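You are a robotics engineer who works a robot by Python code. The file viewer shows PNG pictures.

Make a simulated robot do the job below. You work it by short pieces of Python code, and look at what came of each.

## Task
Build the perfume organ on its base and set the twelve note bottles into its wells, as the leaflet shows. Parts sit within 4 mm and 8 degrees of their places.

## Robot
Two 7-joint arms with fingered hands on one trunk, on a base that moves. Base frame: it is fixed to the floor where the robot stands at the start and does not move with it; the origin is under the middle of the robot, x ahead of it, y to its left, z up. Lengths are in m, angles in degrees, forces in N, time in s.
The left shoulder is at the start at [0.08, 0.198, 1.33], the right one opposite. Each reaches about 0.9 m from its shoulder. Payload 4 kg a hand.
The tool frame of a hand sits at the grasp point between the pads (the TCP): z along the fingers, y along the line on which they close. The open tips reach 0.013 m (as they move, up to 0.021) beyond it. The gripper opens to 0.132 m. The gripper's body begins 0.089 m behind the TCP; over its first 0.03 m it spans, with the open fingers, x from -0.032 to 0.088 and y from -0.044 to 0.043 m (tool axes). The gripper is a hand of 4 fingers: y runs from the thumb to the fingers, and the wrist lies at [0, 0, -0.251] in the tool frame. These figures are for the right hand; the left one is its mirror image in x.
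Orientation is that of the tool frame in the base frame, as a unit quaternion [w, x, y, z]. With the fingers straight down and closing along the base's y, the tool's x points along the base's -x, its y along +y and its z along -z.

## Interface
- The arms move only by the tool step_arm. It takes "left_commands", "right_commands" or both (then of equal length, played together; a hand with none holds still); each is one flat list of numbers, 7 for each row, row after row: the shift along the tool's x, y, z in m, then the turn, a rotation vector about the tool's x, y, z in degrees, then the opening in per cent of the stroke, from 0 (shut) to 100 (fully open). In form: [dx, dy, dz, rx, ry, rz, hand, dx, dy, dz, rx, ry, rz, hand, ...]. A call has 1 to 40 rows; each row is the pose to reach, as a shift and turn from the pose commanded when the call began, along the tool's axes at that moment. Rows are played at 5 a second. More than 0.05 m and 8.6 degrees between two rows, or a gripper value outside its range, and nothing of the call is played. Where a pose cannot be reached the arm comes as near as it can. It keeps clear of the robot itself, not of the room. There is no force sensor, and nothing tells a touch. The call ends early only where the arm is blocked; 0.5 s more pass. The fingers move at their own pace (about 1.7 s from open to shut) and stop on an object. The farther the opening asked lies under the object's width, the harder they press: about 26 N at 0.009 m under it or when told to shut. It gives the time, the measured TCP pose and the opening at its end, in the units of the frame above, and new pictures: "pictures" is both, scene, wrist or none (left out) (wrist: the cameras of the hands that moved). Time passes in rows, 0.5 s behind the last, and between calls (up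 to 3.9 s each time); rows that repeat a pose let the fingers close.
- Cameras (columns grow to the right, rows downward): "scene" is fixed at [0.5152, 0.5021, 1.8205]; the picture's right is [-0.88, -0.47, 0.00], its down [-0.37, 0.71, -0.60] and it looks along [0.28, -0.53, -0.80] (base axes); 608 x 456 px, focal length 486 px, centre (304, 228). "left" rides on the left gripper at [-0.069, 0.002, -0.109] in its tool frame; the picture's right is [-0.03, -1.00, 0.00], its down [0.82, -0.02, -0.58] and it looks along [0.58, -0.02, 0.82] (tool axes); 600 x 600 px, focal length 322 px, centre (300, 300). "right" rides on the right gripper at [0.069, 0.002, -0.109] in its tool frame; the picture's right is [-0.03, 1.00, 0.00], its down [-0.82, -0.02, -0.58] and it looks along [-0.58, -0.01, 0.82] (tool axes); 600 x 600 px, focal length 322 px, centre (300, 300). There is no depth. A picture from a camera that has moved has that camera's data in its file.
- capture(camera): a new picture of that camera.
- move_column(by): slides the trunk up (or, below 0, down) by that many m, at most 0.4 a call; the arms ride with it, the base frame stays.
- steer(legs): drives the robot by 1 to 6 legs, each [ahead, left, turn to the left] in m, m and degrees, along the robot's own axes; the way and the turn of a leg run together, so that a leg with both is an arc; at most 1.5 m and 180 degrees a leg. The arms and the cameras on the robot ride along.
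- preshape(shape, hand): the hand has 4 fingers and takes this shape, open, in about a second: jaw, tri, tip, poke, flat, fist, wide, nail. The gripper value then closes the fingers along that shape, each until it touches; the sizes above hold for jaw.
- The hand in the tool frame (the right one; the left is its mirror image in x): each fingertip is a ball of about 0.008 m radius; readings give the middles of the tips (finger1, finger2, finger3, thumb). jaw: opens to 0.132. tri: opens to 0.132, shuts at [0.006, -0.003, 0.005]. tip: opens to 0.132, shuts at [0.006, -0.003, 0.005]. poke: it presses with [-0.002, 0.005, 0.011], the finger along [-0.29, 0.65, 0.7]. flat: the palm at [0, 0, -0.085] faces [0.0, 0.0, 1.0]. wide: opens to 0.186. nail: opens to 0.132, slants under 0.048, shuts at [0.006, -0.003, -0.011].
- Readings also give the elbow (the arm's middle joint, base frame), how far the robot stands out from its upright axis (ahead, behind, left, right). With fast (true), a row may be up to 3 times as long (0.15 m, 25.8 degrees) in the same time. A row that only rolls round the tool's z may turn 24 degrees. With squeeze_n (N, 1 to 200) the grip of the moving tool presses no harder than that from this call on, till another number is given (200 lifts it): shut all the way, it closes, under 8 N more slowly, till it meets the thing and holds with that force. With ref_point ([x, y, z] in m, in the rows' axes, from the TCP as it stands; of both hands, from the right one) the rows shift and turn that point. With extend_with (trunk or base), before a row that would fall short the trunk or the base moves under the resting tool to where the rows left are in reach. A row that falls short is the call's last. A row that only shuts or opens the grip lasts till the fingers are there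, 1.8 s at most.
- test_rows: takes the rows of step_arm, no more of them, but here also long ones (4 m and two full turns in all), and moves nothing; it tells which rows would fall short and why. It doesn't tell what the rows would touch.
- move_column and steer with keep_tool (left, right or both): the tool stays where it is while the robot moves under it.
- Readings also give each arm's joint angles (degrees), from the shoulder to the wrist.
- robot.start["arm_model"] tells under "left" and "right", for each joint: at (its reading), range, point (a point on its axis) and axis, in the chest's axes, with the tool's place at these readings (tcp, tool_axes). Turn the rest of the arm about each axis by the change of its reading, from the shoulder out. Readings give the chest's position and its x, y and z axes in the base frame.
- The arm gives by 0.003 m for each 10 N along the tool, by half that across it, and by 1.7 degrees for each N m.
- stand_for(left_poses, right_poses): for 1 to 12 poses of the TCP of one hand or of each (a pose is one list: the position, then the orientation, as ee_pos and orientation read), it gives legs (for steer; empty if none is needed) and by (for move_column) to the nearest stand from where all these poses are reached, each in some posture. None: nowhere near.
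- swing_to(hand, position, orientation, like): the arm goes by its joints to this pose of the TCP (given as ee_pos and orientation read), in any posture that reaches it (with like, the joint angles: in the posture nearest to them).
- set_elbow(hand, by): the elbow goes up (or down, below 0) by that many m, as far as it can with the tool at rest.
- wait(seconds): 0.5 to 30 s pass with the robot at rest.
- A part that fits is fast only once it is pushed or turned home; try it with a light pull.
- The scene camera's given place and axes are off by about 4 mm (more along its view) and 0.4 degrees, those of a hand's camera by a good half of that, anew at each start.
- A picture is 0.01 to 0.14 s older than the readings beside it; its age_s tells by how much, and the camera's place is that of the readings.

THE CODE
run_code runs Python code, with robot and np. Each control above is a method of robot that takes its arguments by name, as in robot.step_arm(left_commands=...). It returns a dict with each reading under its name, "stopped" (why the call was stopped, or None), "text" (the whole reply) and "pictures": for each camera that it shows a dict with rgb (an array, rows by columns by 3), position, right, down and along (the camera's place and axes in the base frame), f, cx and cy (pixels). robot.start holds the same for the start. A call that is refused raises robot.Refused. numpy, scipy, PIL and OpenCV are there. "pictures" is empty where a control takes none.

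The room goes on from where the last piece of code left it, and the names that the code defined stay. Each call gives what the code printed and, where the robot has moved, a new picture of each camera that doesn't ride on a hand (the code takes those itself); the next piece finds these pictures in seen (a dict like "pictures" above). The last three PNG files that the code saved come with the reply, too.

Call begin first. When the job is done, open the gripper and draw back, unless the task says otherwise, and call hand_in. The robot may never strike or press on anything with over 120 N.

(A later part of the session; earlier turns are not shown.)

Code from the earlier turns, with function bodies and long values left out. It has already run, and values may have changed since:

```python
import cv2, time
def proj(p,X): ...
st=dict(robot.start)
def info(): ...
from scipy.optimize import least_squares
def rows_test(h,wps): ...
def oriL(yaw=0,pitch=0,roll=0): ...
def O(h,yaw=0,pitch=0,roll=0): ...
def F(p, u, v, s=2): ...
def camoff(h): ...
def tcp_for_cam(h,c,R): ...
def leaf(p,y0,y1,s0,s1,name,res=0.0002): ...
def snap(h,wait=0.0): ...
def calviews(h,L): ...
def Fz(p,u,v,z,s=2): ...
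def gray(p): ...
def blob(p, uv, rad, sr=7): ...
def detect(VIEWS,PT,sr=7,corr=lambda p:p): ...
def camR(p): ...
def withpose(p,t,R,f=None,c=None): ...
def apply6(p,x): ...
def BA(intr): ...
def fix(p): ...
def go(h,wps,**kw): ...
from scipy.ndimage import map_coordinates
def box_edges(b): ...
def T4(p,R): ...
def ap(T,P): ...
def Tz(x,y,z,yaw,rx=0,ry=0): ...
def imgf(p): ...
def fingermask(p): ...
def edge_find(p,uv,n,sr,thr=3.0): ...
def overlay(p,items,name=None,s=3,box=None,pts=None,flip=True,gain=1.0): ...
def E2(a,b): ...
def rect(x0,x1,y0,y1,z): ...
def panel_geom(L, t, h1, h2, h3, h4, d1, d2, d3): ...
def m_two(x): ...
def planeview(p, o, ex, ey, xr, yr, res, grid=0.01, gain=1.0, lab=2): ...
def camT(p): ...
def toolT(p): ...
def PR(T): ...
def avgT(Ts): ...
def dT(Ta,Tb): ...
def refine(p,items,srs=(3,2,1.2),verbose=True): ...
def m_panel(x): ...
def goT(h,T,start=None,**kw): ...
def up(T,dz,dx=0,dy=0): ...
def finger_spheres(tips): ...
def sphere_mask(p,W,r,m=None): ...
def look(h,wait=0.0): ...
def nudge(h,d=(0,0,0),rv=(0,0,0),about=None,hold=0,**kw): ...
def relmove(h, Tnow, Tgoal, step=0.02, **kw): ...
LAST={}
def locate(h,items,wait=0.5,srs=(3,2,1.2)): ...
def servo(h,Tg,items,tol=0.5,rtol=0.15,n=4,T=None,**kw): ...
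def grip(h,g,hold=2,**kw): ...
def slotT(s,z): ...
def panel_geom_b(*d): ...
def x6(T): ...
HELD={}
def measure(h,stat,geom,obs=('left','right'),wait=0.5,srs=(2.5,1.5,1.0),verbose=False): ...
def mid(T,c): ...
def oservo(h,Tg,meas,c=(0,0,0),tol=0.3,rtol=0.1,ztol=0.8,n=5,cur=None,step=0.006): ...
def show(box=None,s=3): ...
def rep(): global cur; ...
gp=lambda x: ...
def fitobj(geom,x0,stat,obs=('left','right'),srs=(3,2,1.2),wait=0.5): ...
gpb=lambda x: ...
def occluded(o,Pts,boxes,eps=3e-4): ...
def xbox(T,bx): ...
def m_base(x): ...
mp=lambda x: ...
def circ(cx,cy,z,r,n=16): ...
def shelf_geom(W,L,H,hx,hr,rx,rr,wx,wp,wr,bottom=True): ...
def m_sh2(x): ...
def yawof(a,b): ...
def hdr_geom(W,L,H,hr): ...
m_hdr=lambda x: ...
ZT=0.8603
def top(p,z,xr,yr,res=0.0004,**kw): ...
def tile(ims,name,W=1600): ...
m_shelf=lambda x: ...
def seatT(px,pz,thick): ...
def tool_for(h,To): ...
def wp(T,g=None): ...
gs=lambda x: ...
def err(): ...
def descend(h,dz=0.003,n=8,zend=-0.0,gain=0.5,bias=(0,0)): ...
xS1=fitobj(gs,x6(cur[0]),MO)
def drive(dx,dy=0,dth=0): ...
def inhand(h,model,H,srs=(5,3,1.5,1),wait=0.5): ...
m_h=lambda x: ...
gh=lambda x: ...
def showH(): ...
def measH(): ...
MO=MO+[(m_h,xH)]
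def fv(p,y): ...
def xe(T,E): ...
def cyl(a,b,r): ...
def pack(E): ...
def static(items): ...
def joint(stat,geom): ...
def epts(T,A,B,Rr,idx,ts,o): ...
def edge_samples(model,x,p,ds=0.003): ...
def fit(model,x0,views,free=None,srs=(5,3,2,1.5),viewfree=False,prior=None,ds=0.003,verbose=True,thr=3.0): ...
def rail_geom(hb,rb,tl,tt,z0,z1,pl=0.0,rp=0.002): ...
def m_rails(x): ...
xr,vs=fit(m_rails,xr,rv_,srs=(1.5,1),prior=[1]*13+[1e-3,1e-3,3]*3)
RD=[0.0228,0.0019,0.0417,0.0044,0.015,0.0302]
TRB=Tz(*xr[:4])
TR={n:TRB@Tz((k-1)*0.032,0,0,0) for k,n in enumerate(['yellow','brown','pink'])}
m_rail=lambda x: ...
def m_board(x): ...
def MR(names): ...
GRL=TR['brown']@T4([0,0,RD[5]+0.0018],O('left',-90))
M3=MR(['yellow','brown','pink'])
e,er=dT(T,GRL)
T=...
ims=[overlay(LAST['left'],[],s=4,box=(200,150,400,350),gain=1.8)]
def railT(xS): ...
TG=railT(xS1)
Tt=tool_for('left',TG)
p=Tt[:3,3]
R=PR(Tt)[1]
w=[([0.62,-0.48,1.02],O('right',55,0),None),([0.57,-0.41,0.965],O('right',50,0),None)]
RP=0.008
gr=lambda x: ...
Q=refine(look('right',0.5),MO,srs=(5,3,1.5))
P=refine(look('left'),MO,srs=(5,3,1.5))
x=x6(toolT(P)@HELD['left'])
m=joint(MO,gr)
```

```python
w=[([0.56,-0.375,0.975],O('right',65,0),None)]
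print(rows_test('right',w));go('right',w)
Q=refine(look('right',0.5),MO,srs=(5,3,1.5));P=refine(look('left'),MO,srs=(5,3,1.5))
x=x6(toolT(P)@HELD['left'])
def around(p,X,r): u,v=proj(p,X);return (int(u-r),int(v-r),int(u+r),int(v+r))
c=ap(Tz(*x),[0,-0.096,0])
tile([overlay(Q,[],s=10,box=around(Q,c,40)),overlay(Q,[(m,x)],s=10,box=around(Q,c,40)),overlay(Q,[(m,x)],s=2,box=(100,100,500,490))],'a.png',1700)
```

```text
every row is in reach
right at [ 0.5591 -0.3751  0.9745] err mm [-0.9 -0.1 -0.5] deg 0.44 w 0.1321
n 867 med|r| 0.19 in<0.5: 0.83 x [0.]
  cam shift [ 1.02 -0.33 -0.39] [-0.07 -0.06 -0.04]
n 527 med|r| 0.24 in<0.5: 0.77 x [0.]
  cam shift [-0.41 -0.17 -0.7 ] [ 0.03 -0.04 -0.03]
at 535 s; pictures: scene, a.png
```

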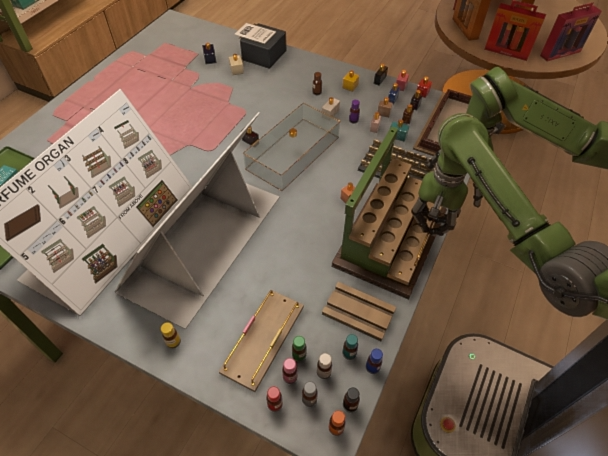

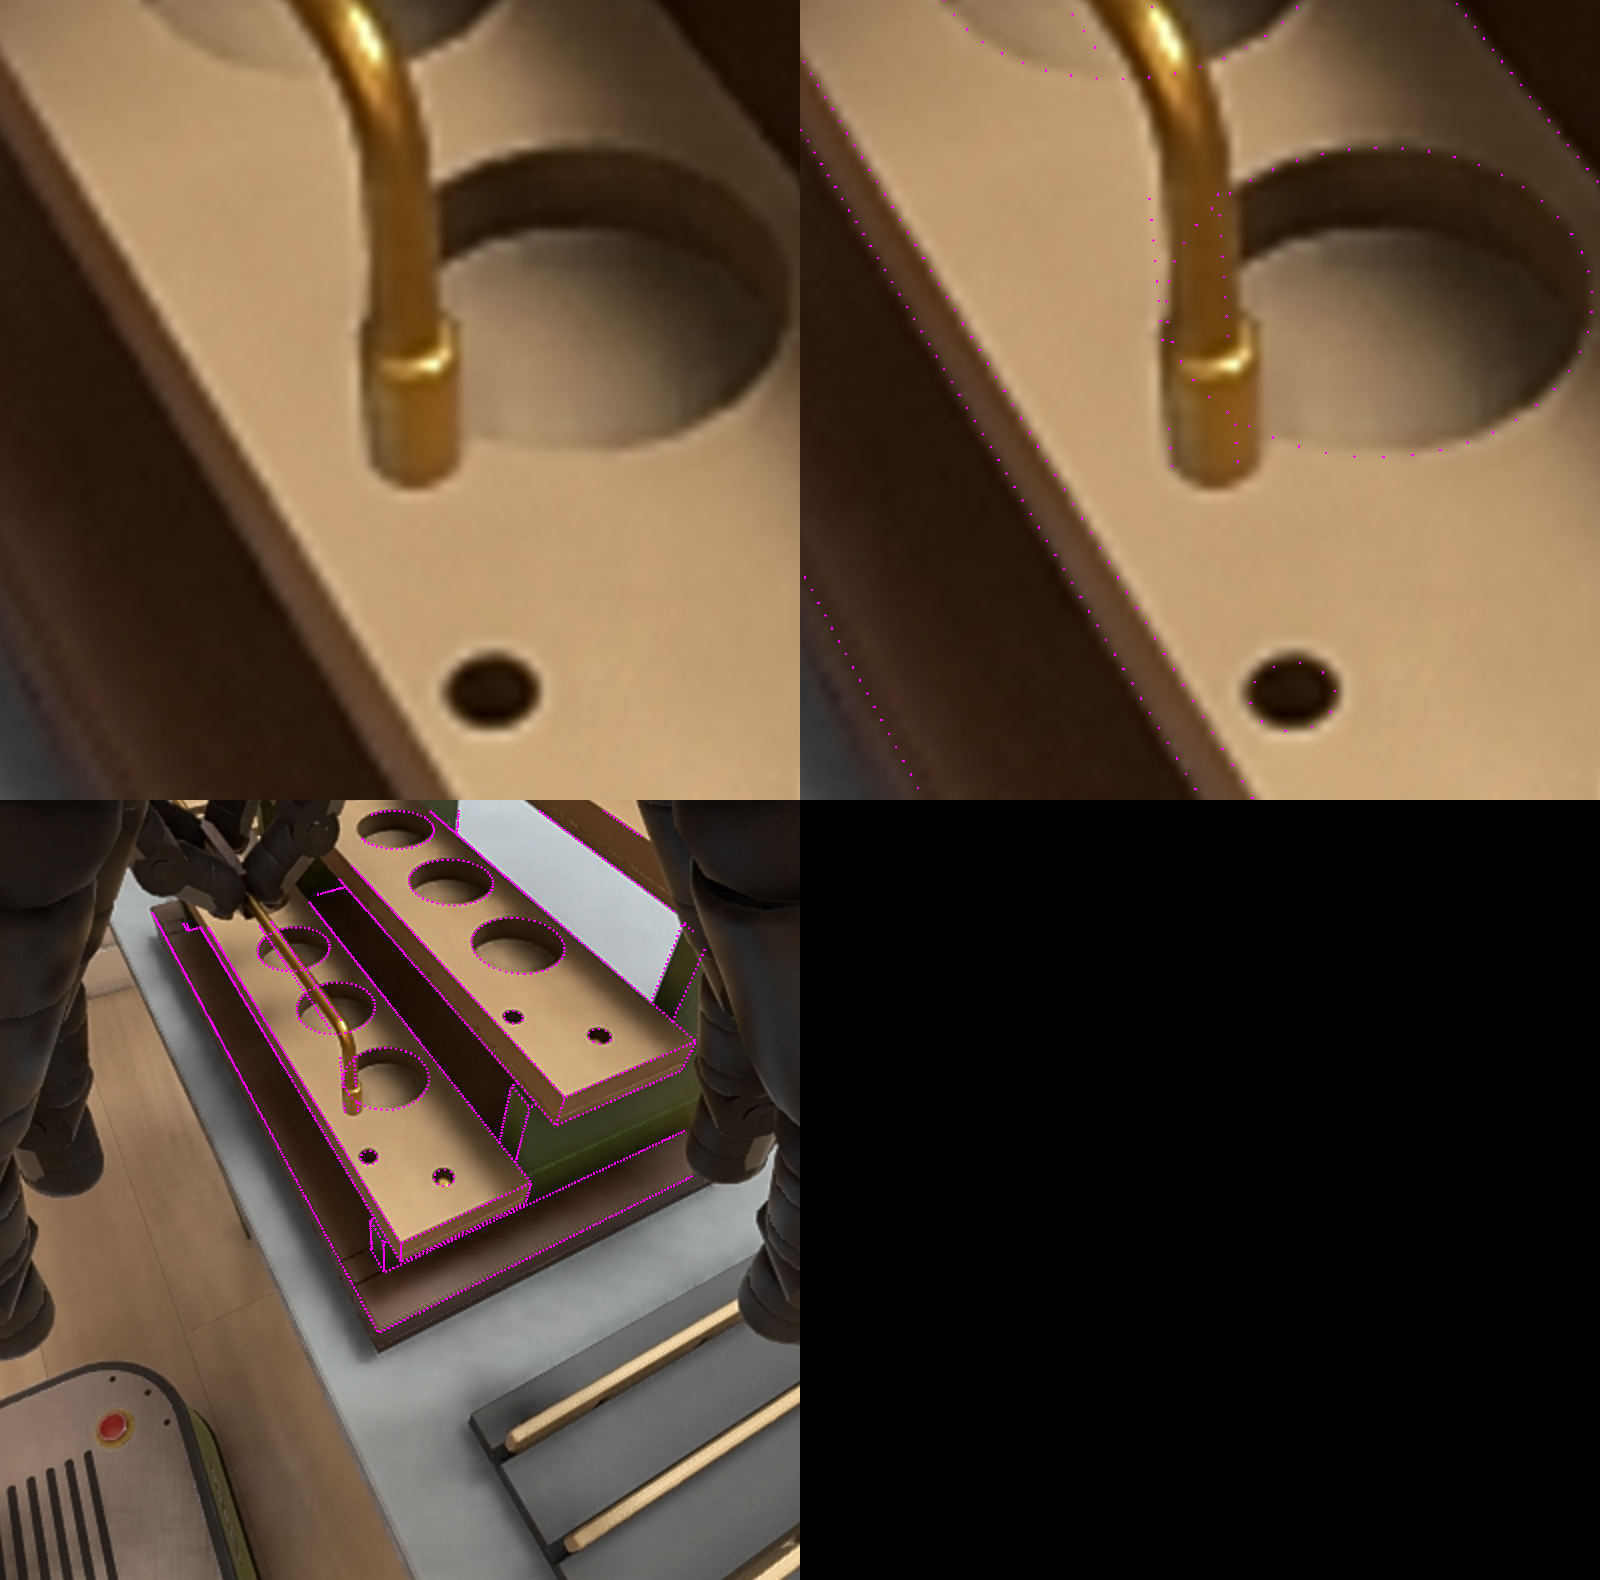

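```python
def rail_geom2(rp=0.0026,pl=0.008,pt=0.002,rbend=0.008,hb=0.0228,rb=0.0019):
    tl,tt,z0,z1=RD[2:6]
    b=([-tt/2,-tl/2,z0],[tt/2,tl/2,z1]);E=box_edges(b);B=[b]
    for s in(-1,1):
        E+=cyl([0,s*(tl/2+0.001),hb],[0,s*(0.096-rbend),hb],rb)+cyl([0,s*0.096,pt+0.002],[0,s*0.096,hb-rbend],rb)
        a=np.linspace(0,np.pi/2,5);Pp=np.stack([0*a,s*(0.096-rbend+rbend*np.sin(a)),hb-rbend+rbend*np.cos(a)],1)
        for i in range(4): E+=cyl(Pp[i],Pp[i+1],rb)
        E+=cyl([0,s*0.096,pt-0.0005],[0,s*0.096,-pl+0.001],rp)
        E+=circ(0,s*0.096,-pl,rp-0.0003,12)
        for ang in (0,45):
            hw=(rp-0.0003)*0.707+0.0003;B.append(([-hw,-hw,-pl],[hw,hw,pt],Tz(0,s*0.096,0,ang)))
        B.append(([-rb,s*0.048-0.046,hb-rb*0.6],[rb,s*0.048+0.046,hb+rb*0.6]) if False else b)
    return E,B
m2=joint(MO,lambda x:rail_geom2(*x[6:10]))
x2,vs=fit(m2,np.r_[x,0.0026,0.008,0.002,0.008],[P,Q],free=[0,1,2,3,4,5,6,7,9],viewfree=True,srs=(4,2.5,1.5,1),ds=0.0012,prior=[.003,.002,.002,2,2,4,1,1,1,1])
print(dT(Tz(*x2[:6]),Tz(*x)))
c=ap(Tz(*x2[:6]),[0,-0.096,0.004])
tile([overlay(vs[1],[(m2,x2)],s=10,box=around(Q,c,40)),overlay(vs[0],[(m2,x2)],s=3,box=(260,0,340,440),gain=1.5)],'a.png',1700)
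```

```text
n 3633 med|r| 0.20 in<0.5: 0.88 x [ 0.5715 -0.2176  0.942   1.4469 -1.0034  0.8833  0.0029  0.0061  0.002   0.0055]
(array([ 0.01, -0.94, -0.41]), array([-1.09,  0.75,  0.24]))
at 535 s; pictures: a.png
```

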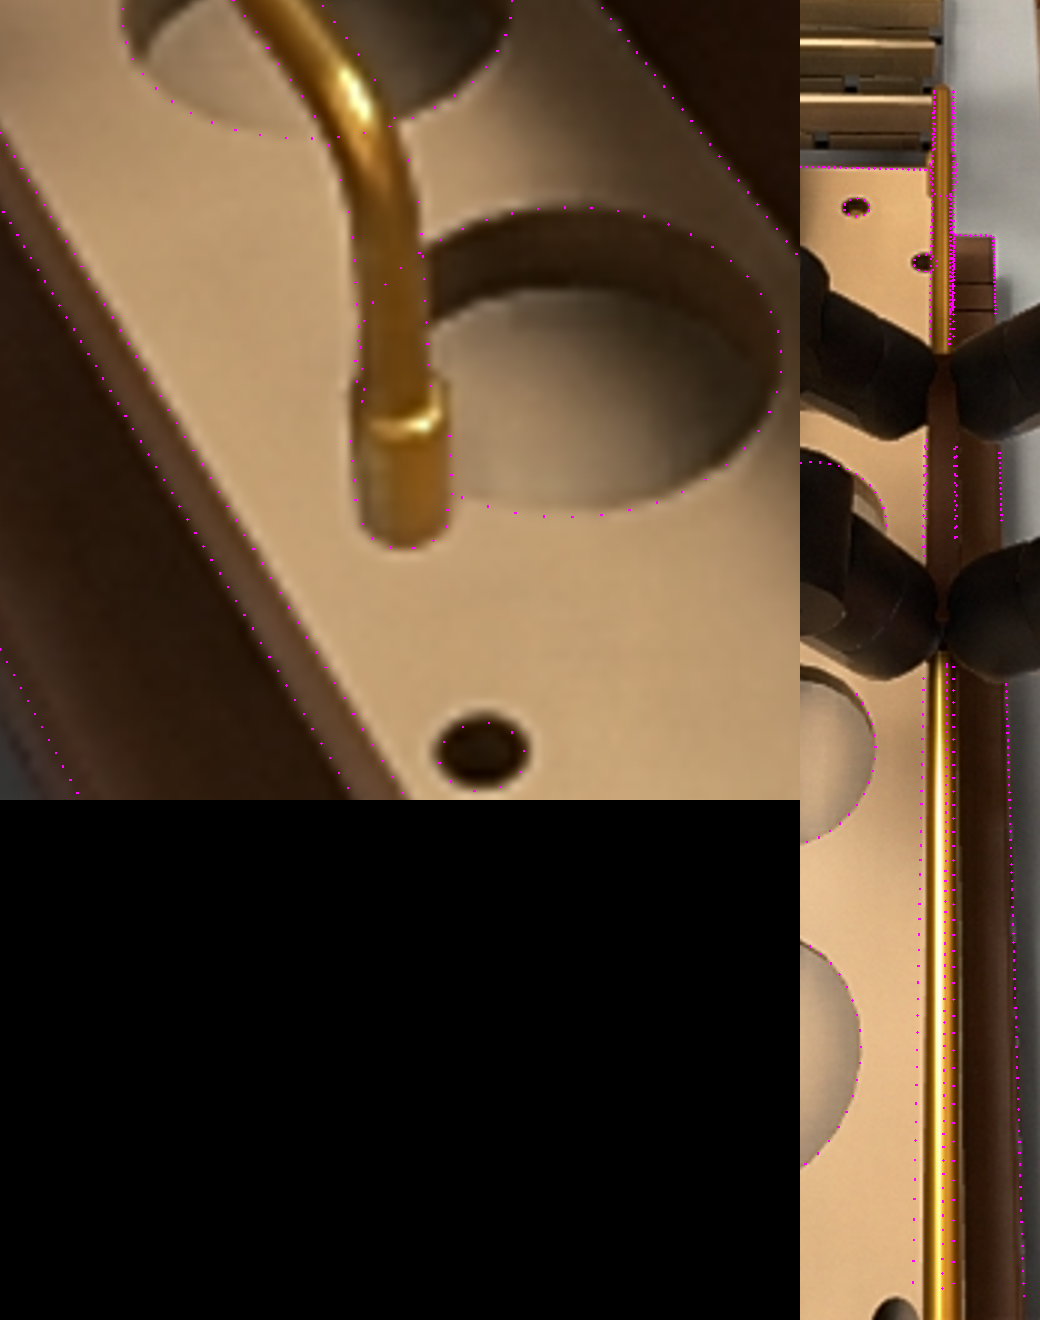

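```python
def satimg(p):
    if 'sat' not in p:
        a=cv2.GaussianBlur(np.asarray(p['rgb']).astype(np.float32),(0,0),0.5)
        p['sat']=np.sqrt(a[...,2])*16   # blue channel: brass is darker in blue than wood and table
    return p['sat']
def bar_centres(p,T,segs,sr=4,ds=0.002):
    # centre line points of the brass bar by symmetry of its profile
    out=[];im=imgf(p);m=p.get('mask')
    for a,b,r in segs:
        a=np.array(a,float);b=np.array(b,float);n=max(1,int(np.linalg.norm(b-a)/ds))
        for t in (np.arange(n)+0.5)/n:
            Pl=a+(b-a)*t;W=ap(T,Pl);d=T[:3,:3]@(b-a);d/=np.linalg.norm(d)
            dep=(W-p['position'])@p['along']
            if dep<0.03: continue
            uv=proj(p,W)
            if not(12<uv[0]<588 and 6<uv[1]<594) or (m is not None and m[int(uv[1]),int(uv[0])]): continue
            tv=proj(p,W+d*1e-3)-uv
            if np.linalg.norm(tv)<0.3: continue
            tv/=np.linalg.norm(tv);nn=np.array([-tv[1],tv[0]])
            side=np.cross(d,W-p['position']);side/=np.linalg.norm(side);hw=abs((proj(p,W+side*r)-uv)@nn)
            s=np.arange(-sr-hw-2,sr+hw+2.01,0.25);pr=0
            for k in(-1,0,1):
                Qq=uv+nn*s[:,None]+k*tv-0.5
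                pr=pr+np.stack([map_coordinates(im[...,c],[Qq[:,1],Qq[:,0]],order=1,mode='nearest') for c in range(3)],-1)/3
            gold=(pr[:,0]-pr[:,2])/(pr[:,0]+20)*255
            gg=np.interp(s+0.6,s,gold)-np.interp(s-0.6,s,gold)
            c=np.arange(-sr,sr+0.01,0.1);gl=np.interp(c-hw,s,gg);gr_=-np.interp(c+hw,s,gg)
            sc=np.sqrt(np.clip(gl,0,None)+1)+np.sqrt(np.clip(gr_,0,None)+1);j=sc.argmax()
            if min(gl[j],gr_[j])>4: out.append((Pl,uv+nn*c[j],nn))
    return out
def rail_segs(hb=0.0228,rbend=0.0065):
    S=[]
    for s in(-1,1):
        S+=[([0,s*0.024,hb],[0,s*(0.096-rbend),hb],0.0019),([0,s*0.096,0.005],[0,s*0.096,hb-rbend],0.0019)]
        a=np.linspace(0,np.pi/2,4);Pp=np.stack([0*a,s*(0.096-rbend+rbend*np.sin(a)),hb-rbend+rbend*np.cos(a)],1)
        S+=[(Pp[i],Pp[i+1],0.0019) for i in range(3)]
    return S
def fit_rail(views,T0,prior=(.002,.0015,.001,1.5,0.7,3),srs=(5,2.5),verbose=True,offs=None):
    z=np.zeros(6);offs=[np.eye(4)]*len(views) if offs is None else offs
    cR=Tz(0,0,0.025,0)
    Tf=lambda z:T0@cR@Tz(*z)@np.linalg.inv(cR)
    for sr in srs:
        dat=[bar_centres(p,o@Tf(z),rail_segs(),sr) for p,o in zip(views,offs)]
        dat=[(np.array([d[0] for d in D_]),np.array([d[1] for d in D_]),np.array([d[2] for d in D_])) if D_ else None for D_ in dat]
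        def res(z,raw=False):
            r=np.concatenate([((proj(p,ap(o@Tf(z),d[0]))-d[1])*d[2]).sum(1) for p,o,d in zip(views,offs,dat) if d is not None])
            if raw: return r
            return np.r_[np.sign(r)*0.5*np.sqrt(np.log1p((r/0.5)**2))/0.5,z/np.array(prior)]
        s=least_squares(res,z,x_scale=np.array(prior));z=s.x
    r=res(z,True);sd=np.sqrt(np.diag(np.linalg.inv(s.jac.T@s.jac)))
    if verbose: print('rail fit n',[0 if d is None else len(d[0]) for d in dat],'med %.2f'%np.median(np.abs(r)),'dz',z[:3]*1000,z[3:],'sd',sd[:3]*1000,sd[3:])
    return Tf(z)
RG=lambda x:rail_geom2(0.0027,0.007,0.002,0.0065)
m_r2=lambda x:(Tz(*x[:6]),)+RG(x)
Tn=fit_rail([P,Q],toolT(P)@HELD['left'])
c=ap(Tn,[0,-0.096,0.004])
tile([overlay(Q,[(m_r2,x6(Tn))],s=10,box=around(Q,c,40)),overlay(P,[(m_r2,x6(Tn))],s=3,box=(260,0,340,440),gain=1.5)],'a.png',1700)
```

```text
rail fit n [65, 34] med 0.21 dz [0.0802 0.4705 0.6864] [ 0.553  -0.4164  0.3741] sd [0.0525 0.4319 0.484 ] [0.0295 0.4075 0.757 ]
at 535 s; pictures: a.png
```

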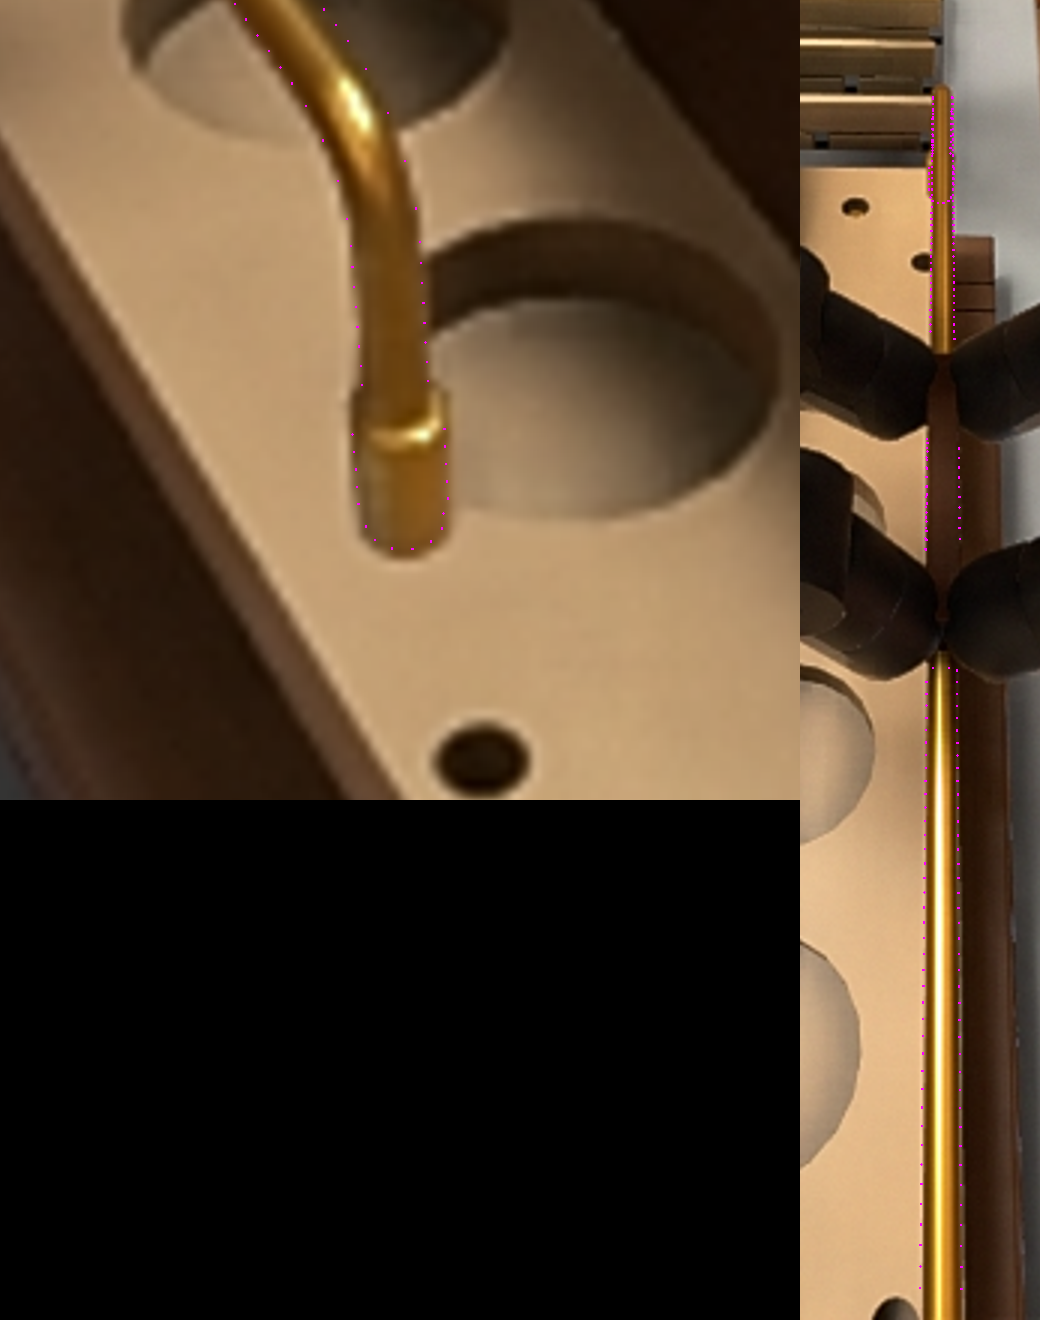

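```python
H=np.linalg.inv(toolT(P))@Tn;P0,Q0=P,Q
w=[([0.52,-0.36,0.975],O('right',35,0),None),([0.50,-0.34,0.965],O('right',10,5),None)]
print(rows_test('right',w));go('right',w)
Q=refine(look('right',0.5),MO,srs=(5,3,1.5));P=refine(look('left'),MO,srs=(5,3,1.5))
def fit_held(pairs,H,**kw):
    # pairs: (holder view, other view); the rail is the same in the tool frame for all
    views=[];offs=[]
    for a,b in pairs: views+=[a,b];offs+=[toolT(a)]*2
    return fit_rail(views,H,offs=offs,**kw)
HELD['left']=fit_held([(P0,Q0),(P,Q)],H)
Tn=toolT(P)@HELD['left'];c=ap(Tn,[0,-0.096,0.004]);T0n=toolT(P0)@HELD['left']
tile([overlay(Q,[(m_r2,x6(Tn))],s=10,box=around(Q,c,40)),overlay(Q0,[(m_r2,x6(T0n))],s=10,box=around(Q0,ap(T0n,[0,-0.096,0.004]),40)),overlay(Q,[(m_r2,x6(Tn))],s=2,box=(100,100,500,490))],'a.png',1700)
print(dT(Tn,TG))
```

```text
every row is in reach
right at [ 0.4998 -0.3393  0.9649] err mm [-0.2  0.7 -0.1] deg 0.45 w 0.1321
n 700 med|r| 0.25 in<0.5: 0.82 x [0.]
  cam shift [ 1.17  0.59 -0.49] [ 0.01 -0.02  0.02]
n 521 med|r| 0.25 in<0.5: 0.79 x [0.]
  cam shift [-0.57 -0.09 -0.6 ] [ 0.02 -0.04 -0.03]
rail fit n [66, 33, 66, 34] med 0.21 dz [-0.0139  0.1524  0.1401] [-0.0027 -0.1649 -0.211 ] sd [0.0354 0.1739 0.2306] [0.021  0.2069 0.5168]
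(array([-4.13,  2.59, 30.33]), array([-0.53,  0.26,  0.54]))
at 537 s; pictures: scene, a.png
```

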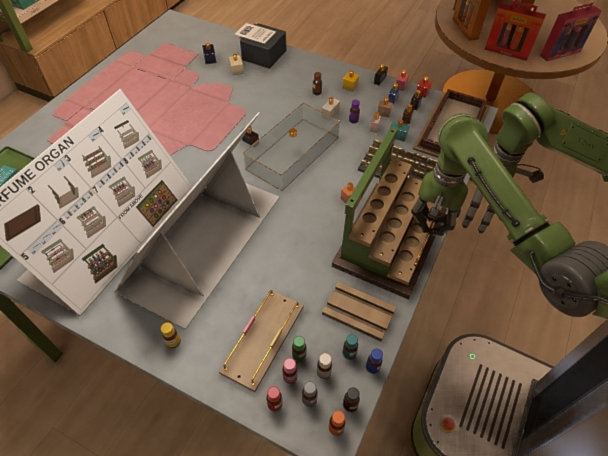

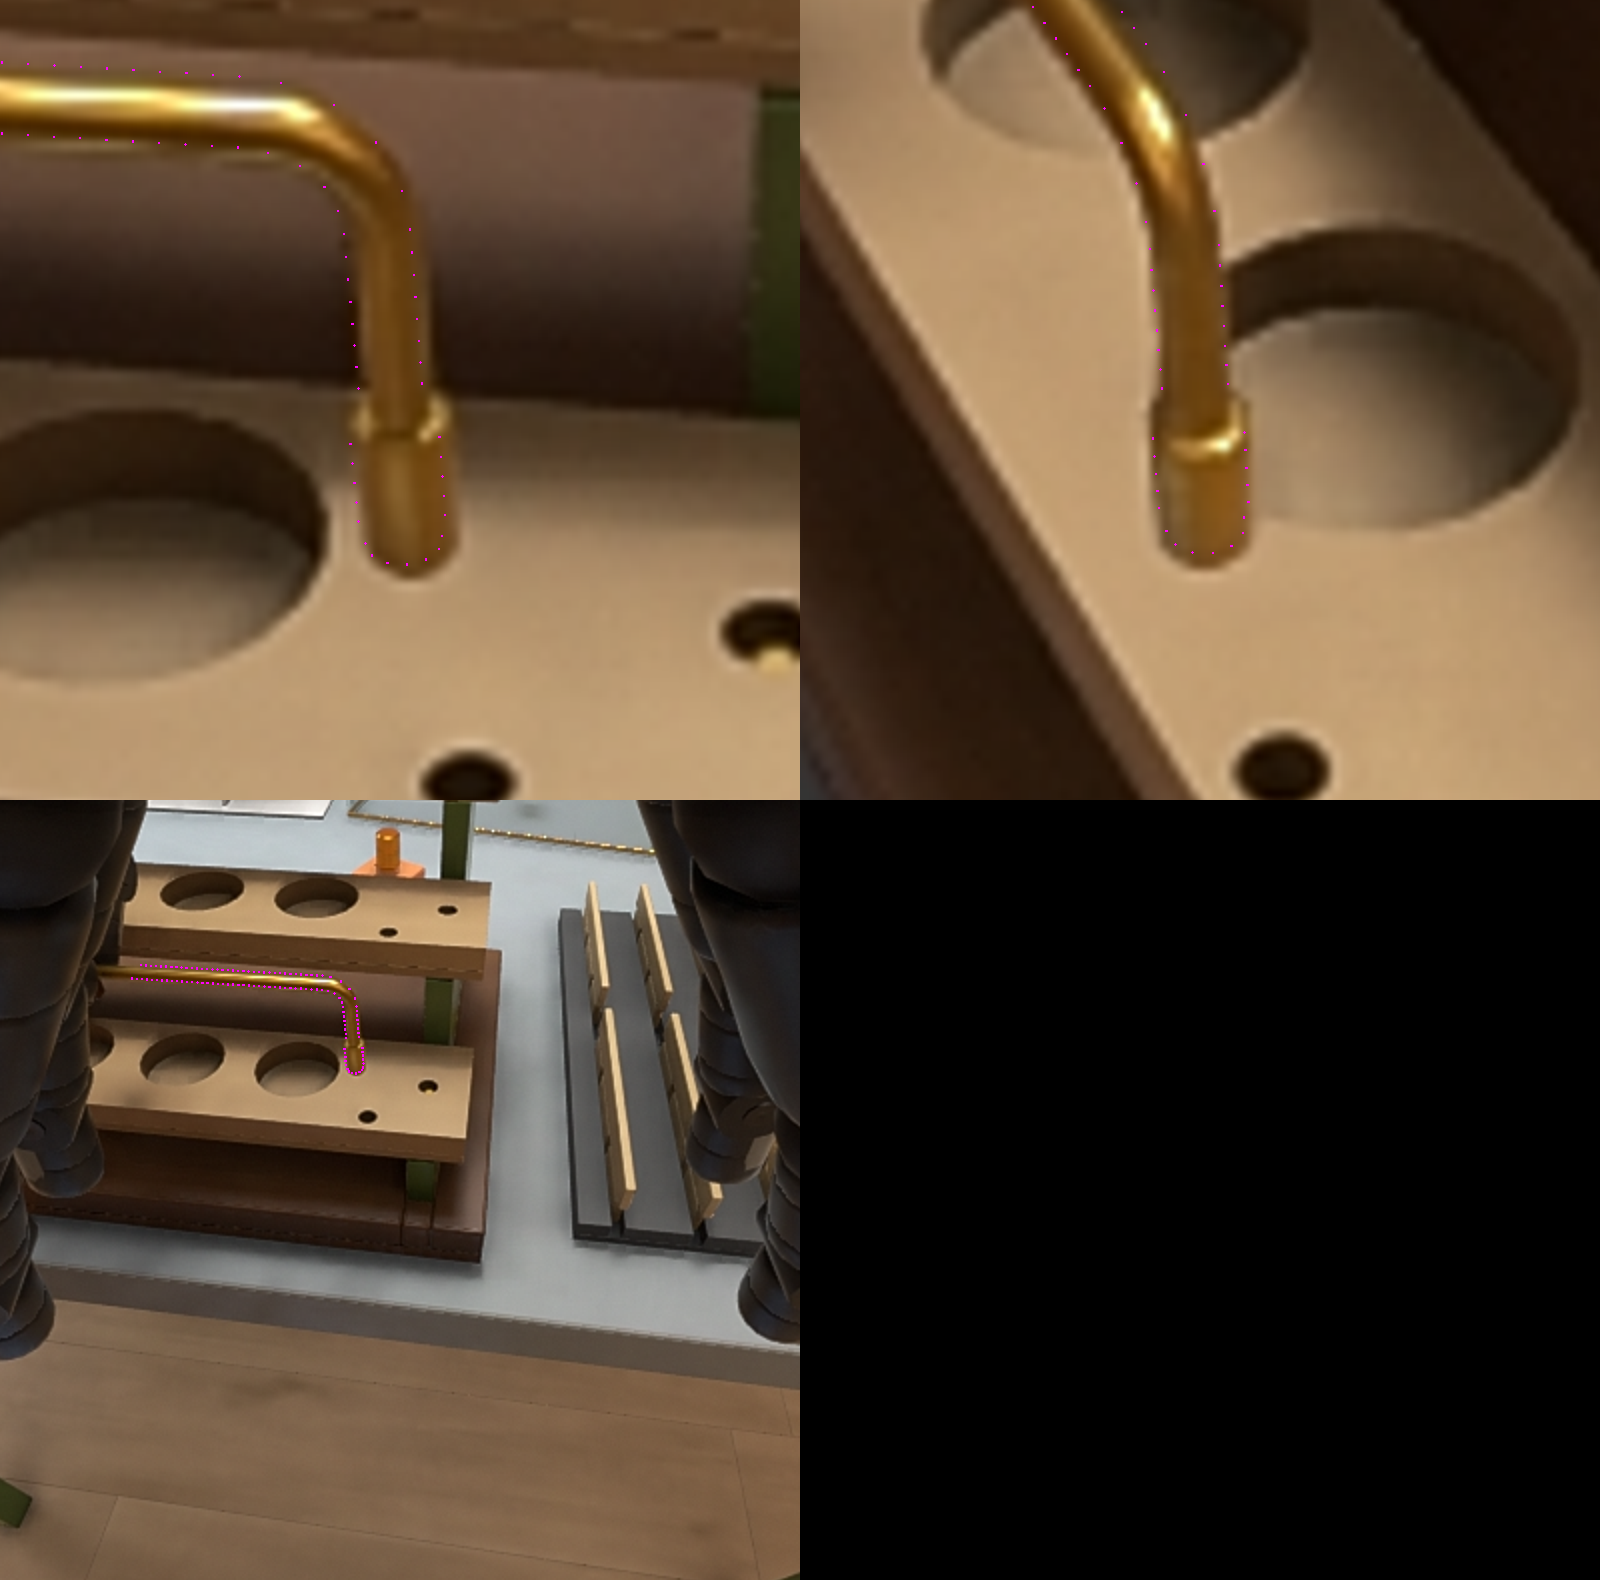

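```python
import inspect
def bar_centres(p,T,segs,sr=4,ds=0.002):
    out=[];im=imgf(p);m=p.get('mask')
    for a,b,r in segs:
        a=np.array(a,float);b=np.array(b,float);n=max(1,int(np.linalg.norm(b-a)/(ds if abs(a[2]-b[2])<1e-6 else ds/2)))
        for t in (np.arange(n)+0.5)/n:
            Pl=a+(b-a)*t;W=ap(T,Pl);d=T[:3,:3]@(b-a);d/=np.linalg.norm(d)
            if (W-p['position'])@p['along']<0.03: continue
            if Pl[2]<0.022 and abs((p['position']-T[:3,3])@T[:3,0])<0.012: continue   # leg hidden behind the bar
            if 'zmin' in p and W[2]<p['zmin']: continue
            uv=proj(p,W)
            if not(12<uv[0]<588 and 6<uv[1]<594) or (m is not None and m[int(uv[1]),int(uv[0])]): continue
            tv=proj(p,W+d*1e-3)-uv
            if np.linalg.norm(tv)<0.3: continue
            tv/=np.linalg.norm(tv);nn=np.array([-tv[1],tv[0]])
            side=np.cross(d,W-p['position']);side/=np.linalg.norm(side);hw=abs((proj(p,W+side*r)-uv)@nn)
            s=np.arange(-sr-hw-2,sr+hw+2.01,0.25);pr=0
            for k in(-1,0,1):
                Qq=uv+nn*s[:,None]+k*tv-0.5
                pr=pr+np.stack([map_coordinates(im[...,c],[Qq[:,1],Qq[:,0]],order=1,mode='nearest') for c in range(3)],-1)/3
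            gg=np.zeros(len(s));gg[2:-2]=np.linalg.norm(pr[4:]-pr[:-4],axis=1)
            c=np.arange(-sr,sr+0.01,0.1);gl=np.interp(c-hw,s,gg);gr_=np.interp(c+hw,s,gg)
            gold=(pr[:,0]-pr[:,2])/(pr[:,0]+20)
            inside=np.array([gold[np.abs(s-cc)<hw].mean() for cc in c])
            sc=np.log(gl+3)+np.log(gr_+3)+6*inside;j=sc.argmax()
            if min(gl[j],gr_[j])>3: out.append((Pl,uv+nn*c[j],nn))
    return out
def rail_segs(hb=0.0228,rbend=0.0065):
    S=[]
    for s in(-1,1):
        S+=[([0,s*0.024,hb],[0,s*(0.096-rbend),hb],0.002),([0,s*0.096,0.005],[0,s*0.096,hb-rbend],0.002),([0,s*0.096,0.0],[0,s*0.096,-0.006],0.0029)]
        a=np.linspace(0,np.pi/2,4);Pp=np.stack([0*a,s*(0.096-rbend+rbend*np.sin(a)),hb-rbend+rbend*np.cos(a)],1)
        S+=[(Pp[i],Pp[i+1],0.002) for i in range(3)]
    return S
RG=lambda x:rail_geom2(0.0029,0.007,0.002,0.0065,rb=0.002)
HELD['left']=fit_held([(P0,Q0),(P,Q)],HELD['left'],srs=(3,2))
Tn=toolT(P)@HELD['left'];c=ap(Tn,[0,-0.096,0.004]);T0n=toolT(P0)@HELD['left']
tile([overlay(Q,[(m_r2,x6(Tn))],s=8,box=around(Q,c,40)),overlay(Q0,[(m_r2,x6(T0n))],s=8,box=around(Q0,ap(T0n,[0,-0.096,0.004]),40)),overlay(P,[(m_r2,x6(Tn))],s=8,box=(275,0,325,80),gain=1.3)],'a.png',1700)
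print(dT(Tn,TG))
```

```text
rail fit n [62, 52, 62, 54] med 0.18 dz [-0.1394 -0.9584  0.4956] [0.1149 1.0386 0.6184] sd [0.0264 0.1101 0.236 ] [0.0213 0.2017 0.3142]
(array([-4.52,  2.07, 30.84]), array([0.49, 0.91, 0.64]))
at 537 s; pictures: a.png
```

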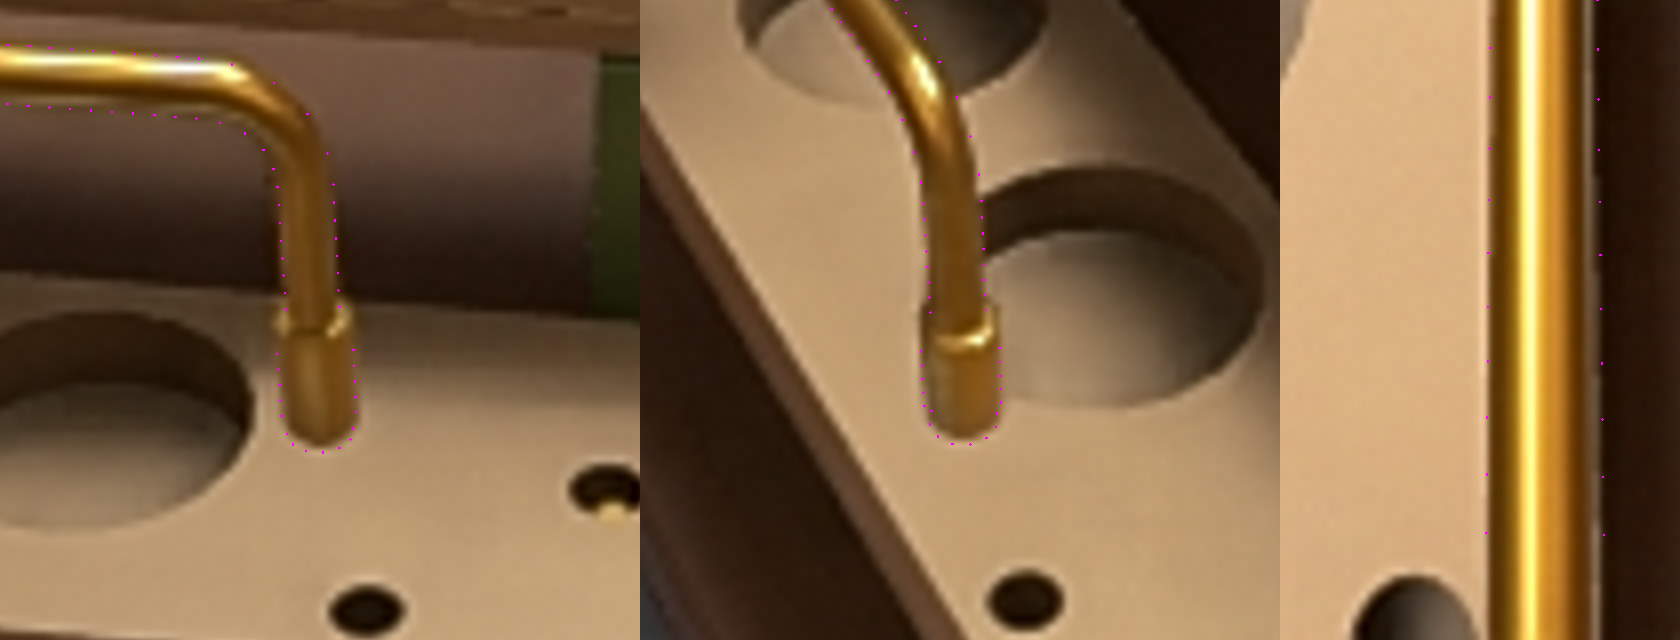

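```python
HELD['left']=avgT([HELD['left'],HELD['left']@Tz(0,-0.096,0,0)@Tz(0,0,0,0,-0.8)@Tz(0,0.096,0,0)])
go('right',[([0.535,-0.365,0.965],O('right',45,0),None)])
def measR(h='left',o='right',pr=(.0003,.0002,.0002,0.2,0.15,0.8),update=False):
    P=refine(look(h,0.5),MO,srs=(5,3,1.5),verbose=False);Q=refine(look(o),MO,srs=(5,3,1.5),verbose=False)
    P['zmin']=Q['zmin']=TG[2,3]+0.0015
    Tt=toolT(P);Tn=fit_rail([P,Q],Tt@HELD[h],prior=pr,srs=(3,2),verbose=False)
    H=np.linalg.inv(Tt)@Tn;LAST['slip']=dT(Tn,Tt@HELD[h])
    if update: HELD[h]=H
    LAST[h],LAST[o]=P,Q;LAST['m']=(m_r2,x6(Tn));return Tn,Tt
meas=measR;cP=(0,0,-0.006)
def showR(h='left',o='right',s=-1):
    c=ap(TG,[0,s*0.096,0.006]);Q=LAST[o]
    tile([overlay(Q,[],s=10,box=around(Q,c,32)),overlay(Q,[LAST['m']],s=10,box=around(Q,c,32)),overlay(LAST[h],[],s=4,box=(275,0,345,160),gain=1.3)],'a.png',1700)
cur=oservo('left',up(TG,0.0095),meas,cP,n=5,tol=0.35,rtol=0.17,ztol=1.0)
showR()
```

```text
right at [ 0.5346 -0.3649  0.9634] err mm [-0.4  0.1 -1.6] deg 0.23 w 0.1321
   0 [-4.58  1.96 20.65] [-0.03  0.88  0.66] slip [ 0.01 -0.1   0.01] [-0.12 -0.02  0.02]
   1 [-0.75 -0.63 -1.56] [ 0.06 -0.    0.05] slip [ 0.07 -0.18  0.16] [-0.16  0.15 -0.  ]
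   2 [-0.22 -0.11 -0.28] [ 0.04 -0.    0.07] slip [ 0.07 -0.1   0.11] [-0.14  0.12 -0.02]
at 543 s; pictures: scene, a.png
```

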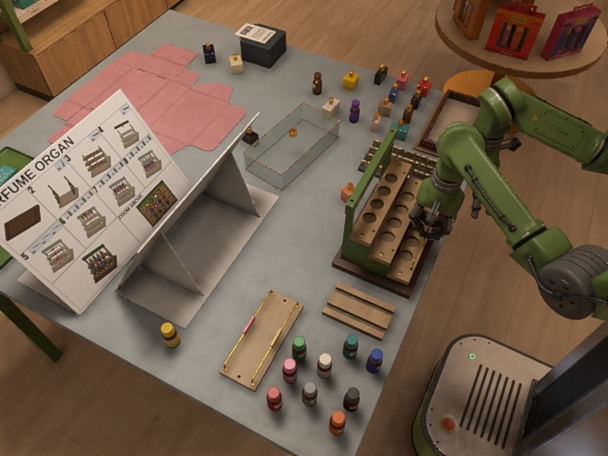

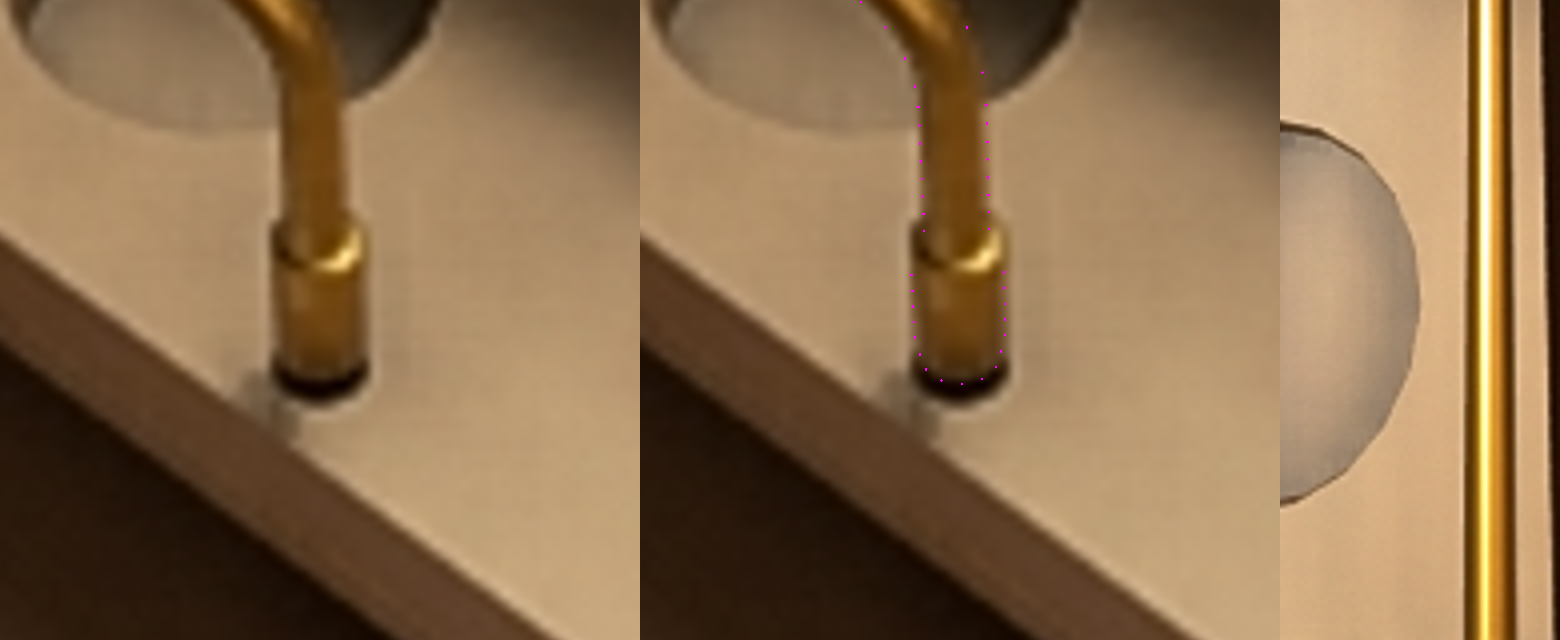

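```python
meas=lambda:measR(pr=(.0006,.0004,.001,0.4,1.0,3))
nudge('left',(0.0001,0,-0.002),step=0.001);rep()
e,er=err()
nudge('left',(-0.0005*e[0],-0.0005*e[1],-0.002),step=0.001);rep()
showR()
```

```text
[-0.17  0.52  6.51] [-0.08 -0.15  0.14] slip [ 0.08  0.   -0.04] [-0.4  -0.01 -0.01] tool [ 0.5752 -0.218   0.9503]
[0.12 0.12 5.2 ] [0.11 0.29 0.16] slip [-0.1   0.12 -0.22] [-0.13  0.4   0.09] tool [ 0.5757 -0.2184  0.9492]
at 545 s; pictures: scene, a.png
```

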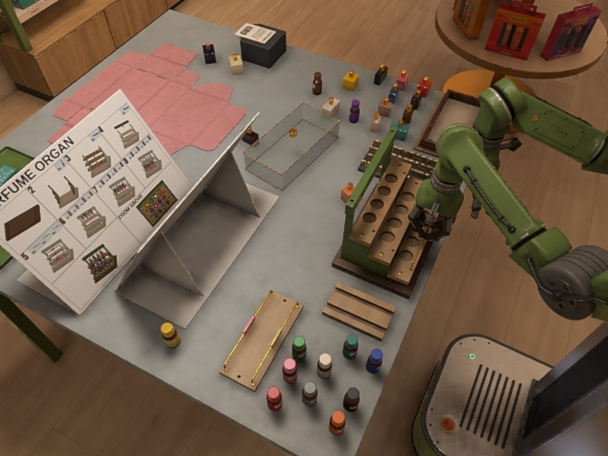

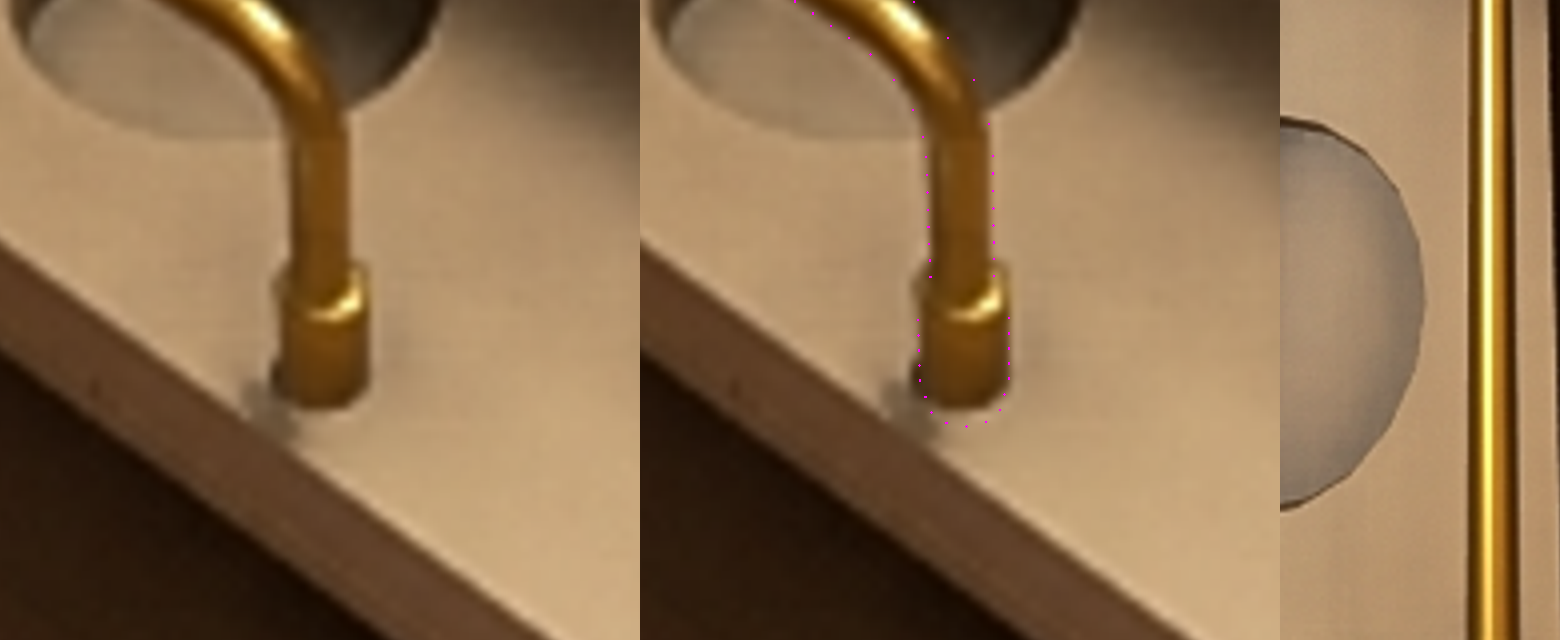

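```python
for i in range(4):
    e,er=err();z0=e[2]
    nudge('left',(-0.0004*e[0],-0.0004*e[1],-0.002),step=0.001);rep()
    if err()[0][2]<-0.7 or z0-err()[0][2]<0.6 or abs(err()[1][0])>1: break
showR()
```

```text
[-0.24 -0.03  2.96] [0.19 1.38 0.21] slip [-0.52  0.05 -0.24] [0.02 1.51 0.13] tool [ 0.5759 -0.2185  0.947 ]
[-0.01  0.45  1.19] [0.19 0.68 0.22] slip [-0.27  0.04 -0.3 ] [0.02 0.83 0.14] tool [ 0.5758 -0.218   0.9453]
[-0.18 -0.03 -1.  ] [0.58 0.63 0.36] slip [-0.18  0.26 -0.27] [0.25 0.74 0.23] tool [ 0.5755 -0.2188  0.9431]
at 550 s; pictures: scene, a.png
```

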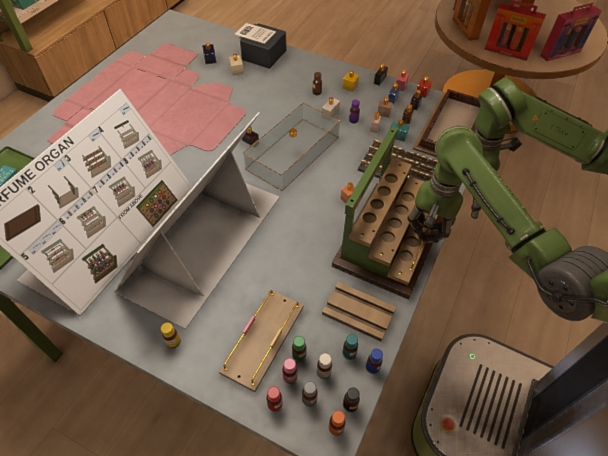

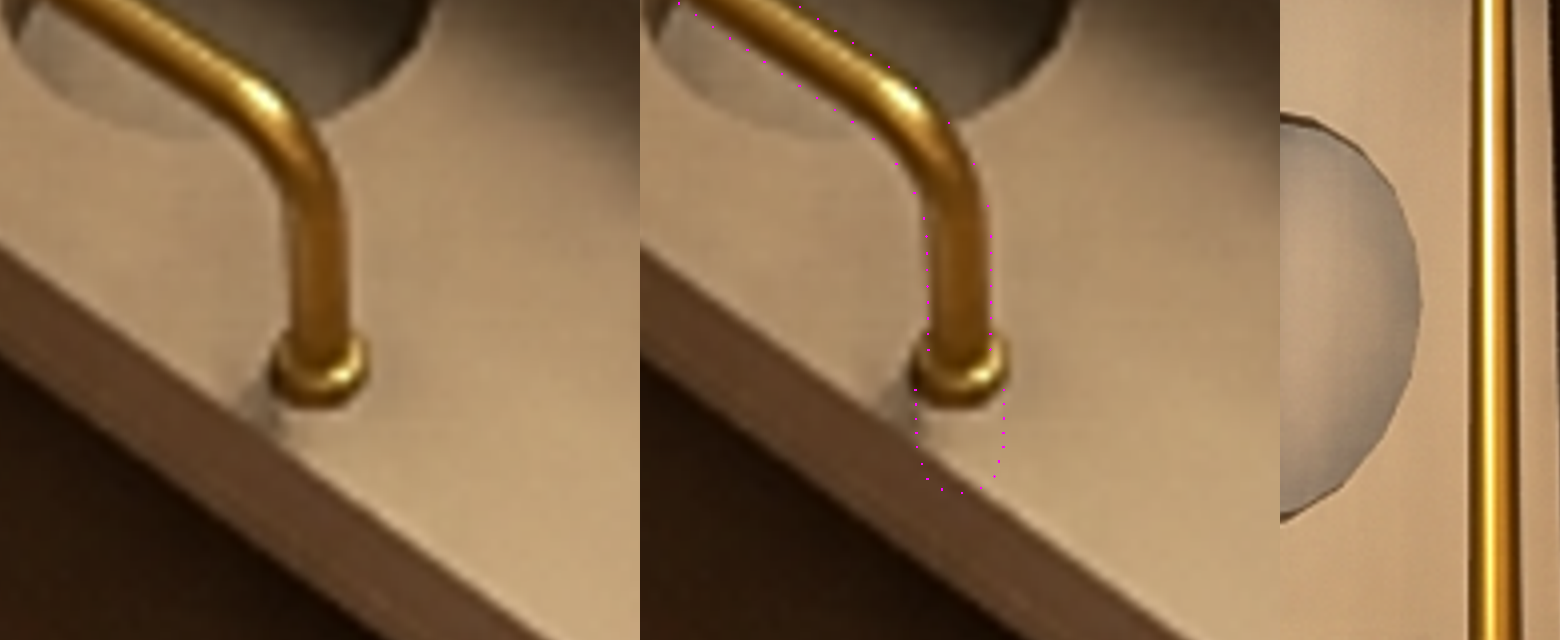

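```python
nudge('left',(0,0,-0.0005))
grip('left',8)
nudge('left',(0,0,0.015),step=0.005);nudge('left',(-0.015,0.04,0.05),step=0.015)
P=refine(look('left',0.5),MO,srs=(5,3,1.5));Q=refine(look('right'),MO,srs=(5,3,1.5))
P['zmin']=Q['zmin']=TG[2,3]+0.003
TR1=fit_rail([P,Q],TG,prior=(.001,.0005,.002,0.3,0.5,5));print(dT(TR1,TG))
tile([overlay(P,[],s=2,box=(150,0,450,490),gain=1.3),overlay(Q,[],s=2,box=(100,100,500,490))],'a.png')
```

```text
grip 0.0107 [[-0.0184, 0.0123, 0.0048], [0.0179, 0.0127, 0.0052], [0.0181, -0.0132, 0.005], [-0.0179, -0.0131, 0.0048]]
n 958 med|r| 0.26 in<0.5: 0.73 x [0.]
  cam shift [-0.65  0.16  0.45] [ 0.01  0.02 -0.09]
n 862 med|r| 0.27 in<0.5: 0.72 x [0.]
  cam shift [ 0.31 -0.32  0.25] [ 0.01 -0.05 -0.06]
rail fit n [50, 52] med 0.13 dz [ 0.4996 -0.1689 -1.5133] [0.1158 0.0109 1.9263] sd [0.0907 0.3139 0.3342] [0.0551 0.2842 1.4749]
(array([-0.34, -0.17, -1.5 ]), array([-0.03,  1.93,  0.12]))
at 554 s; pictures: scene, a.png
```

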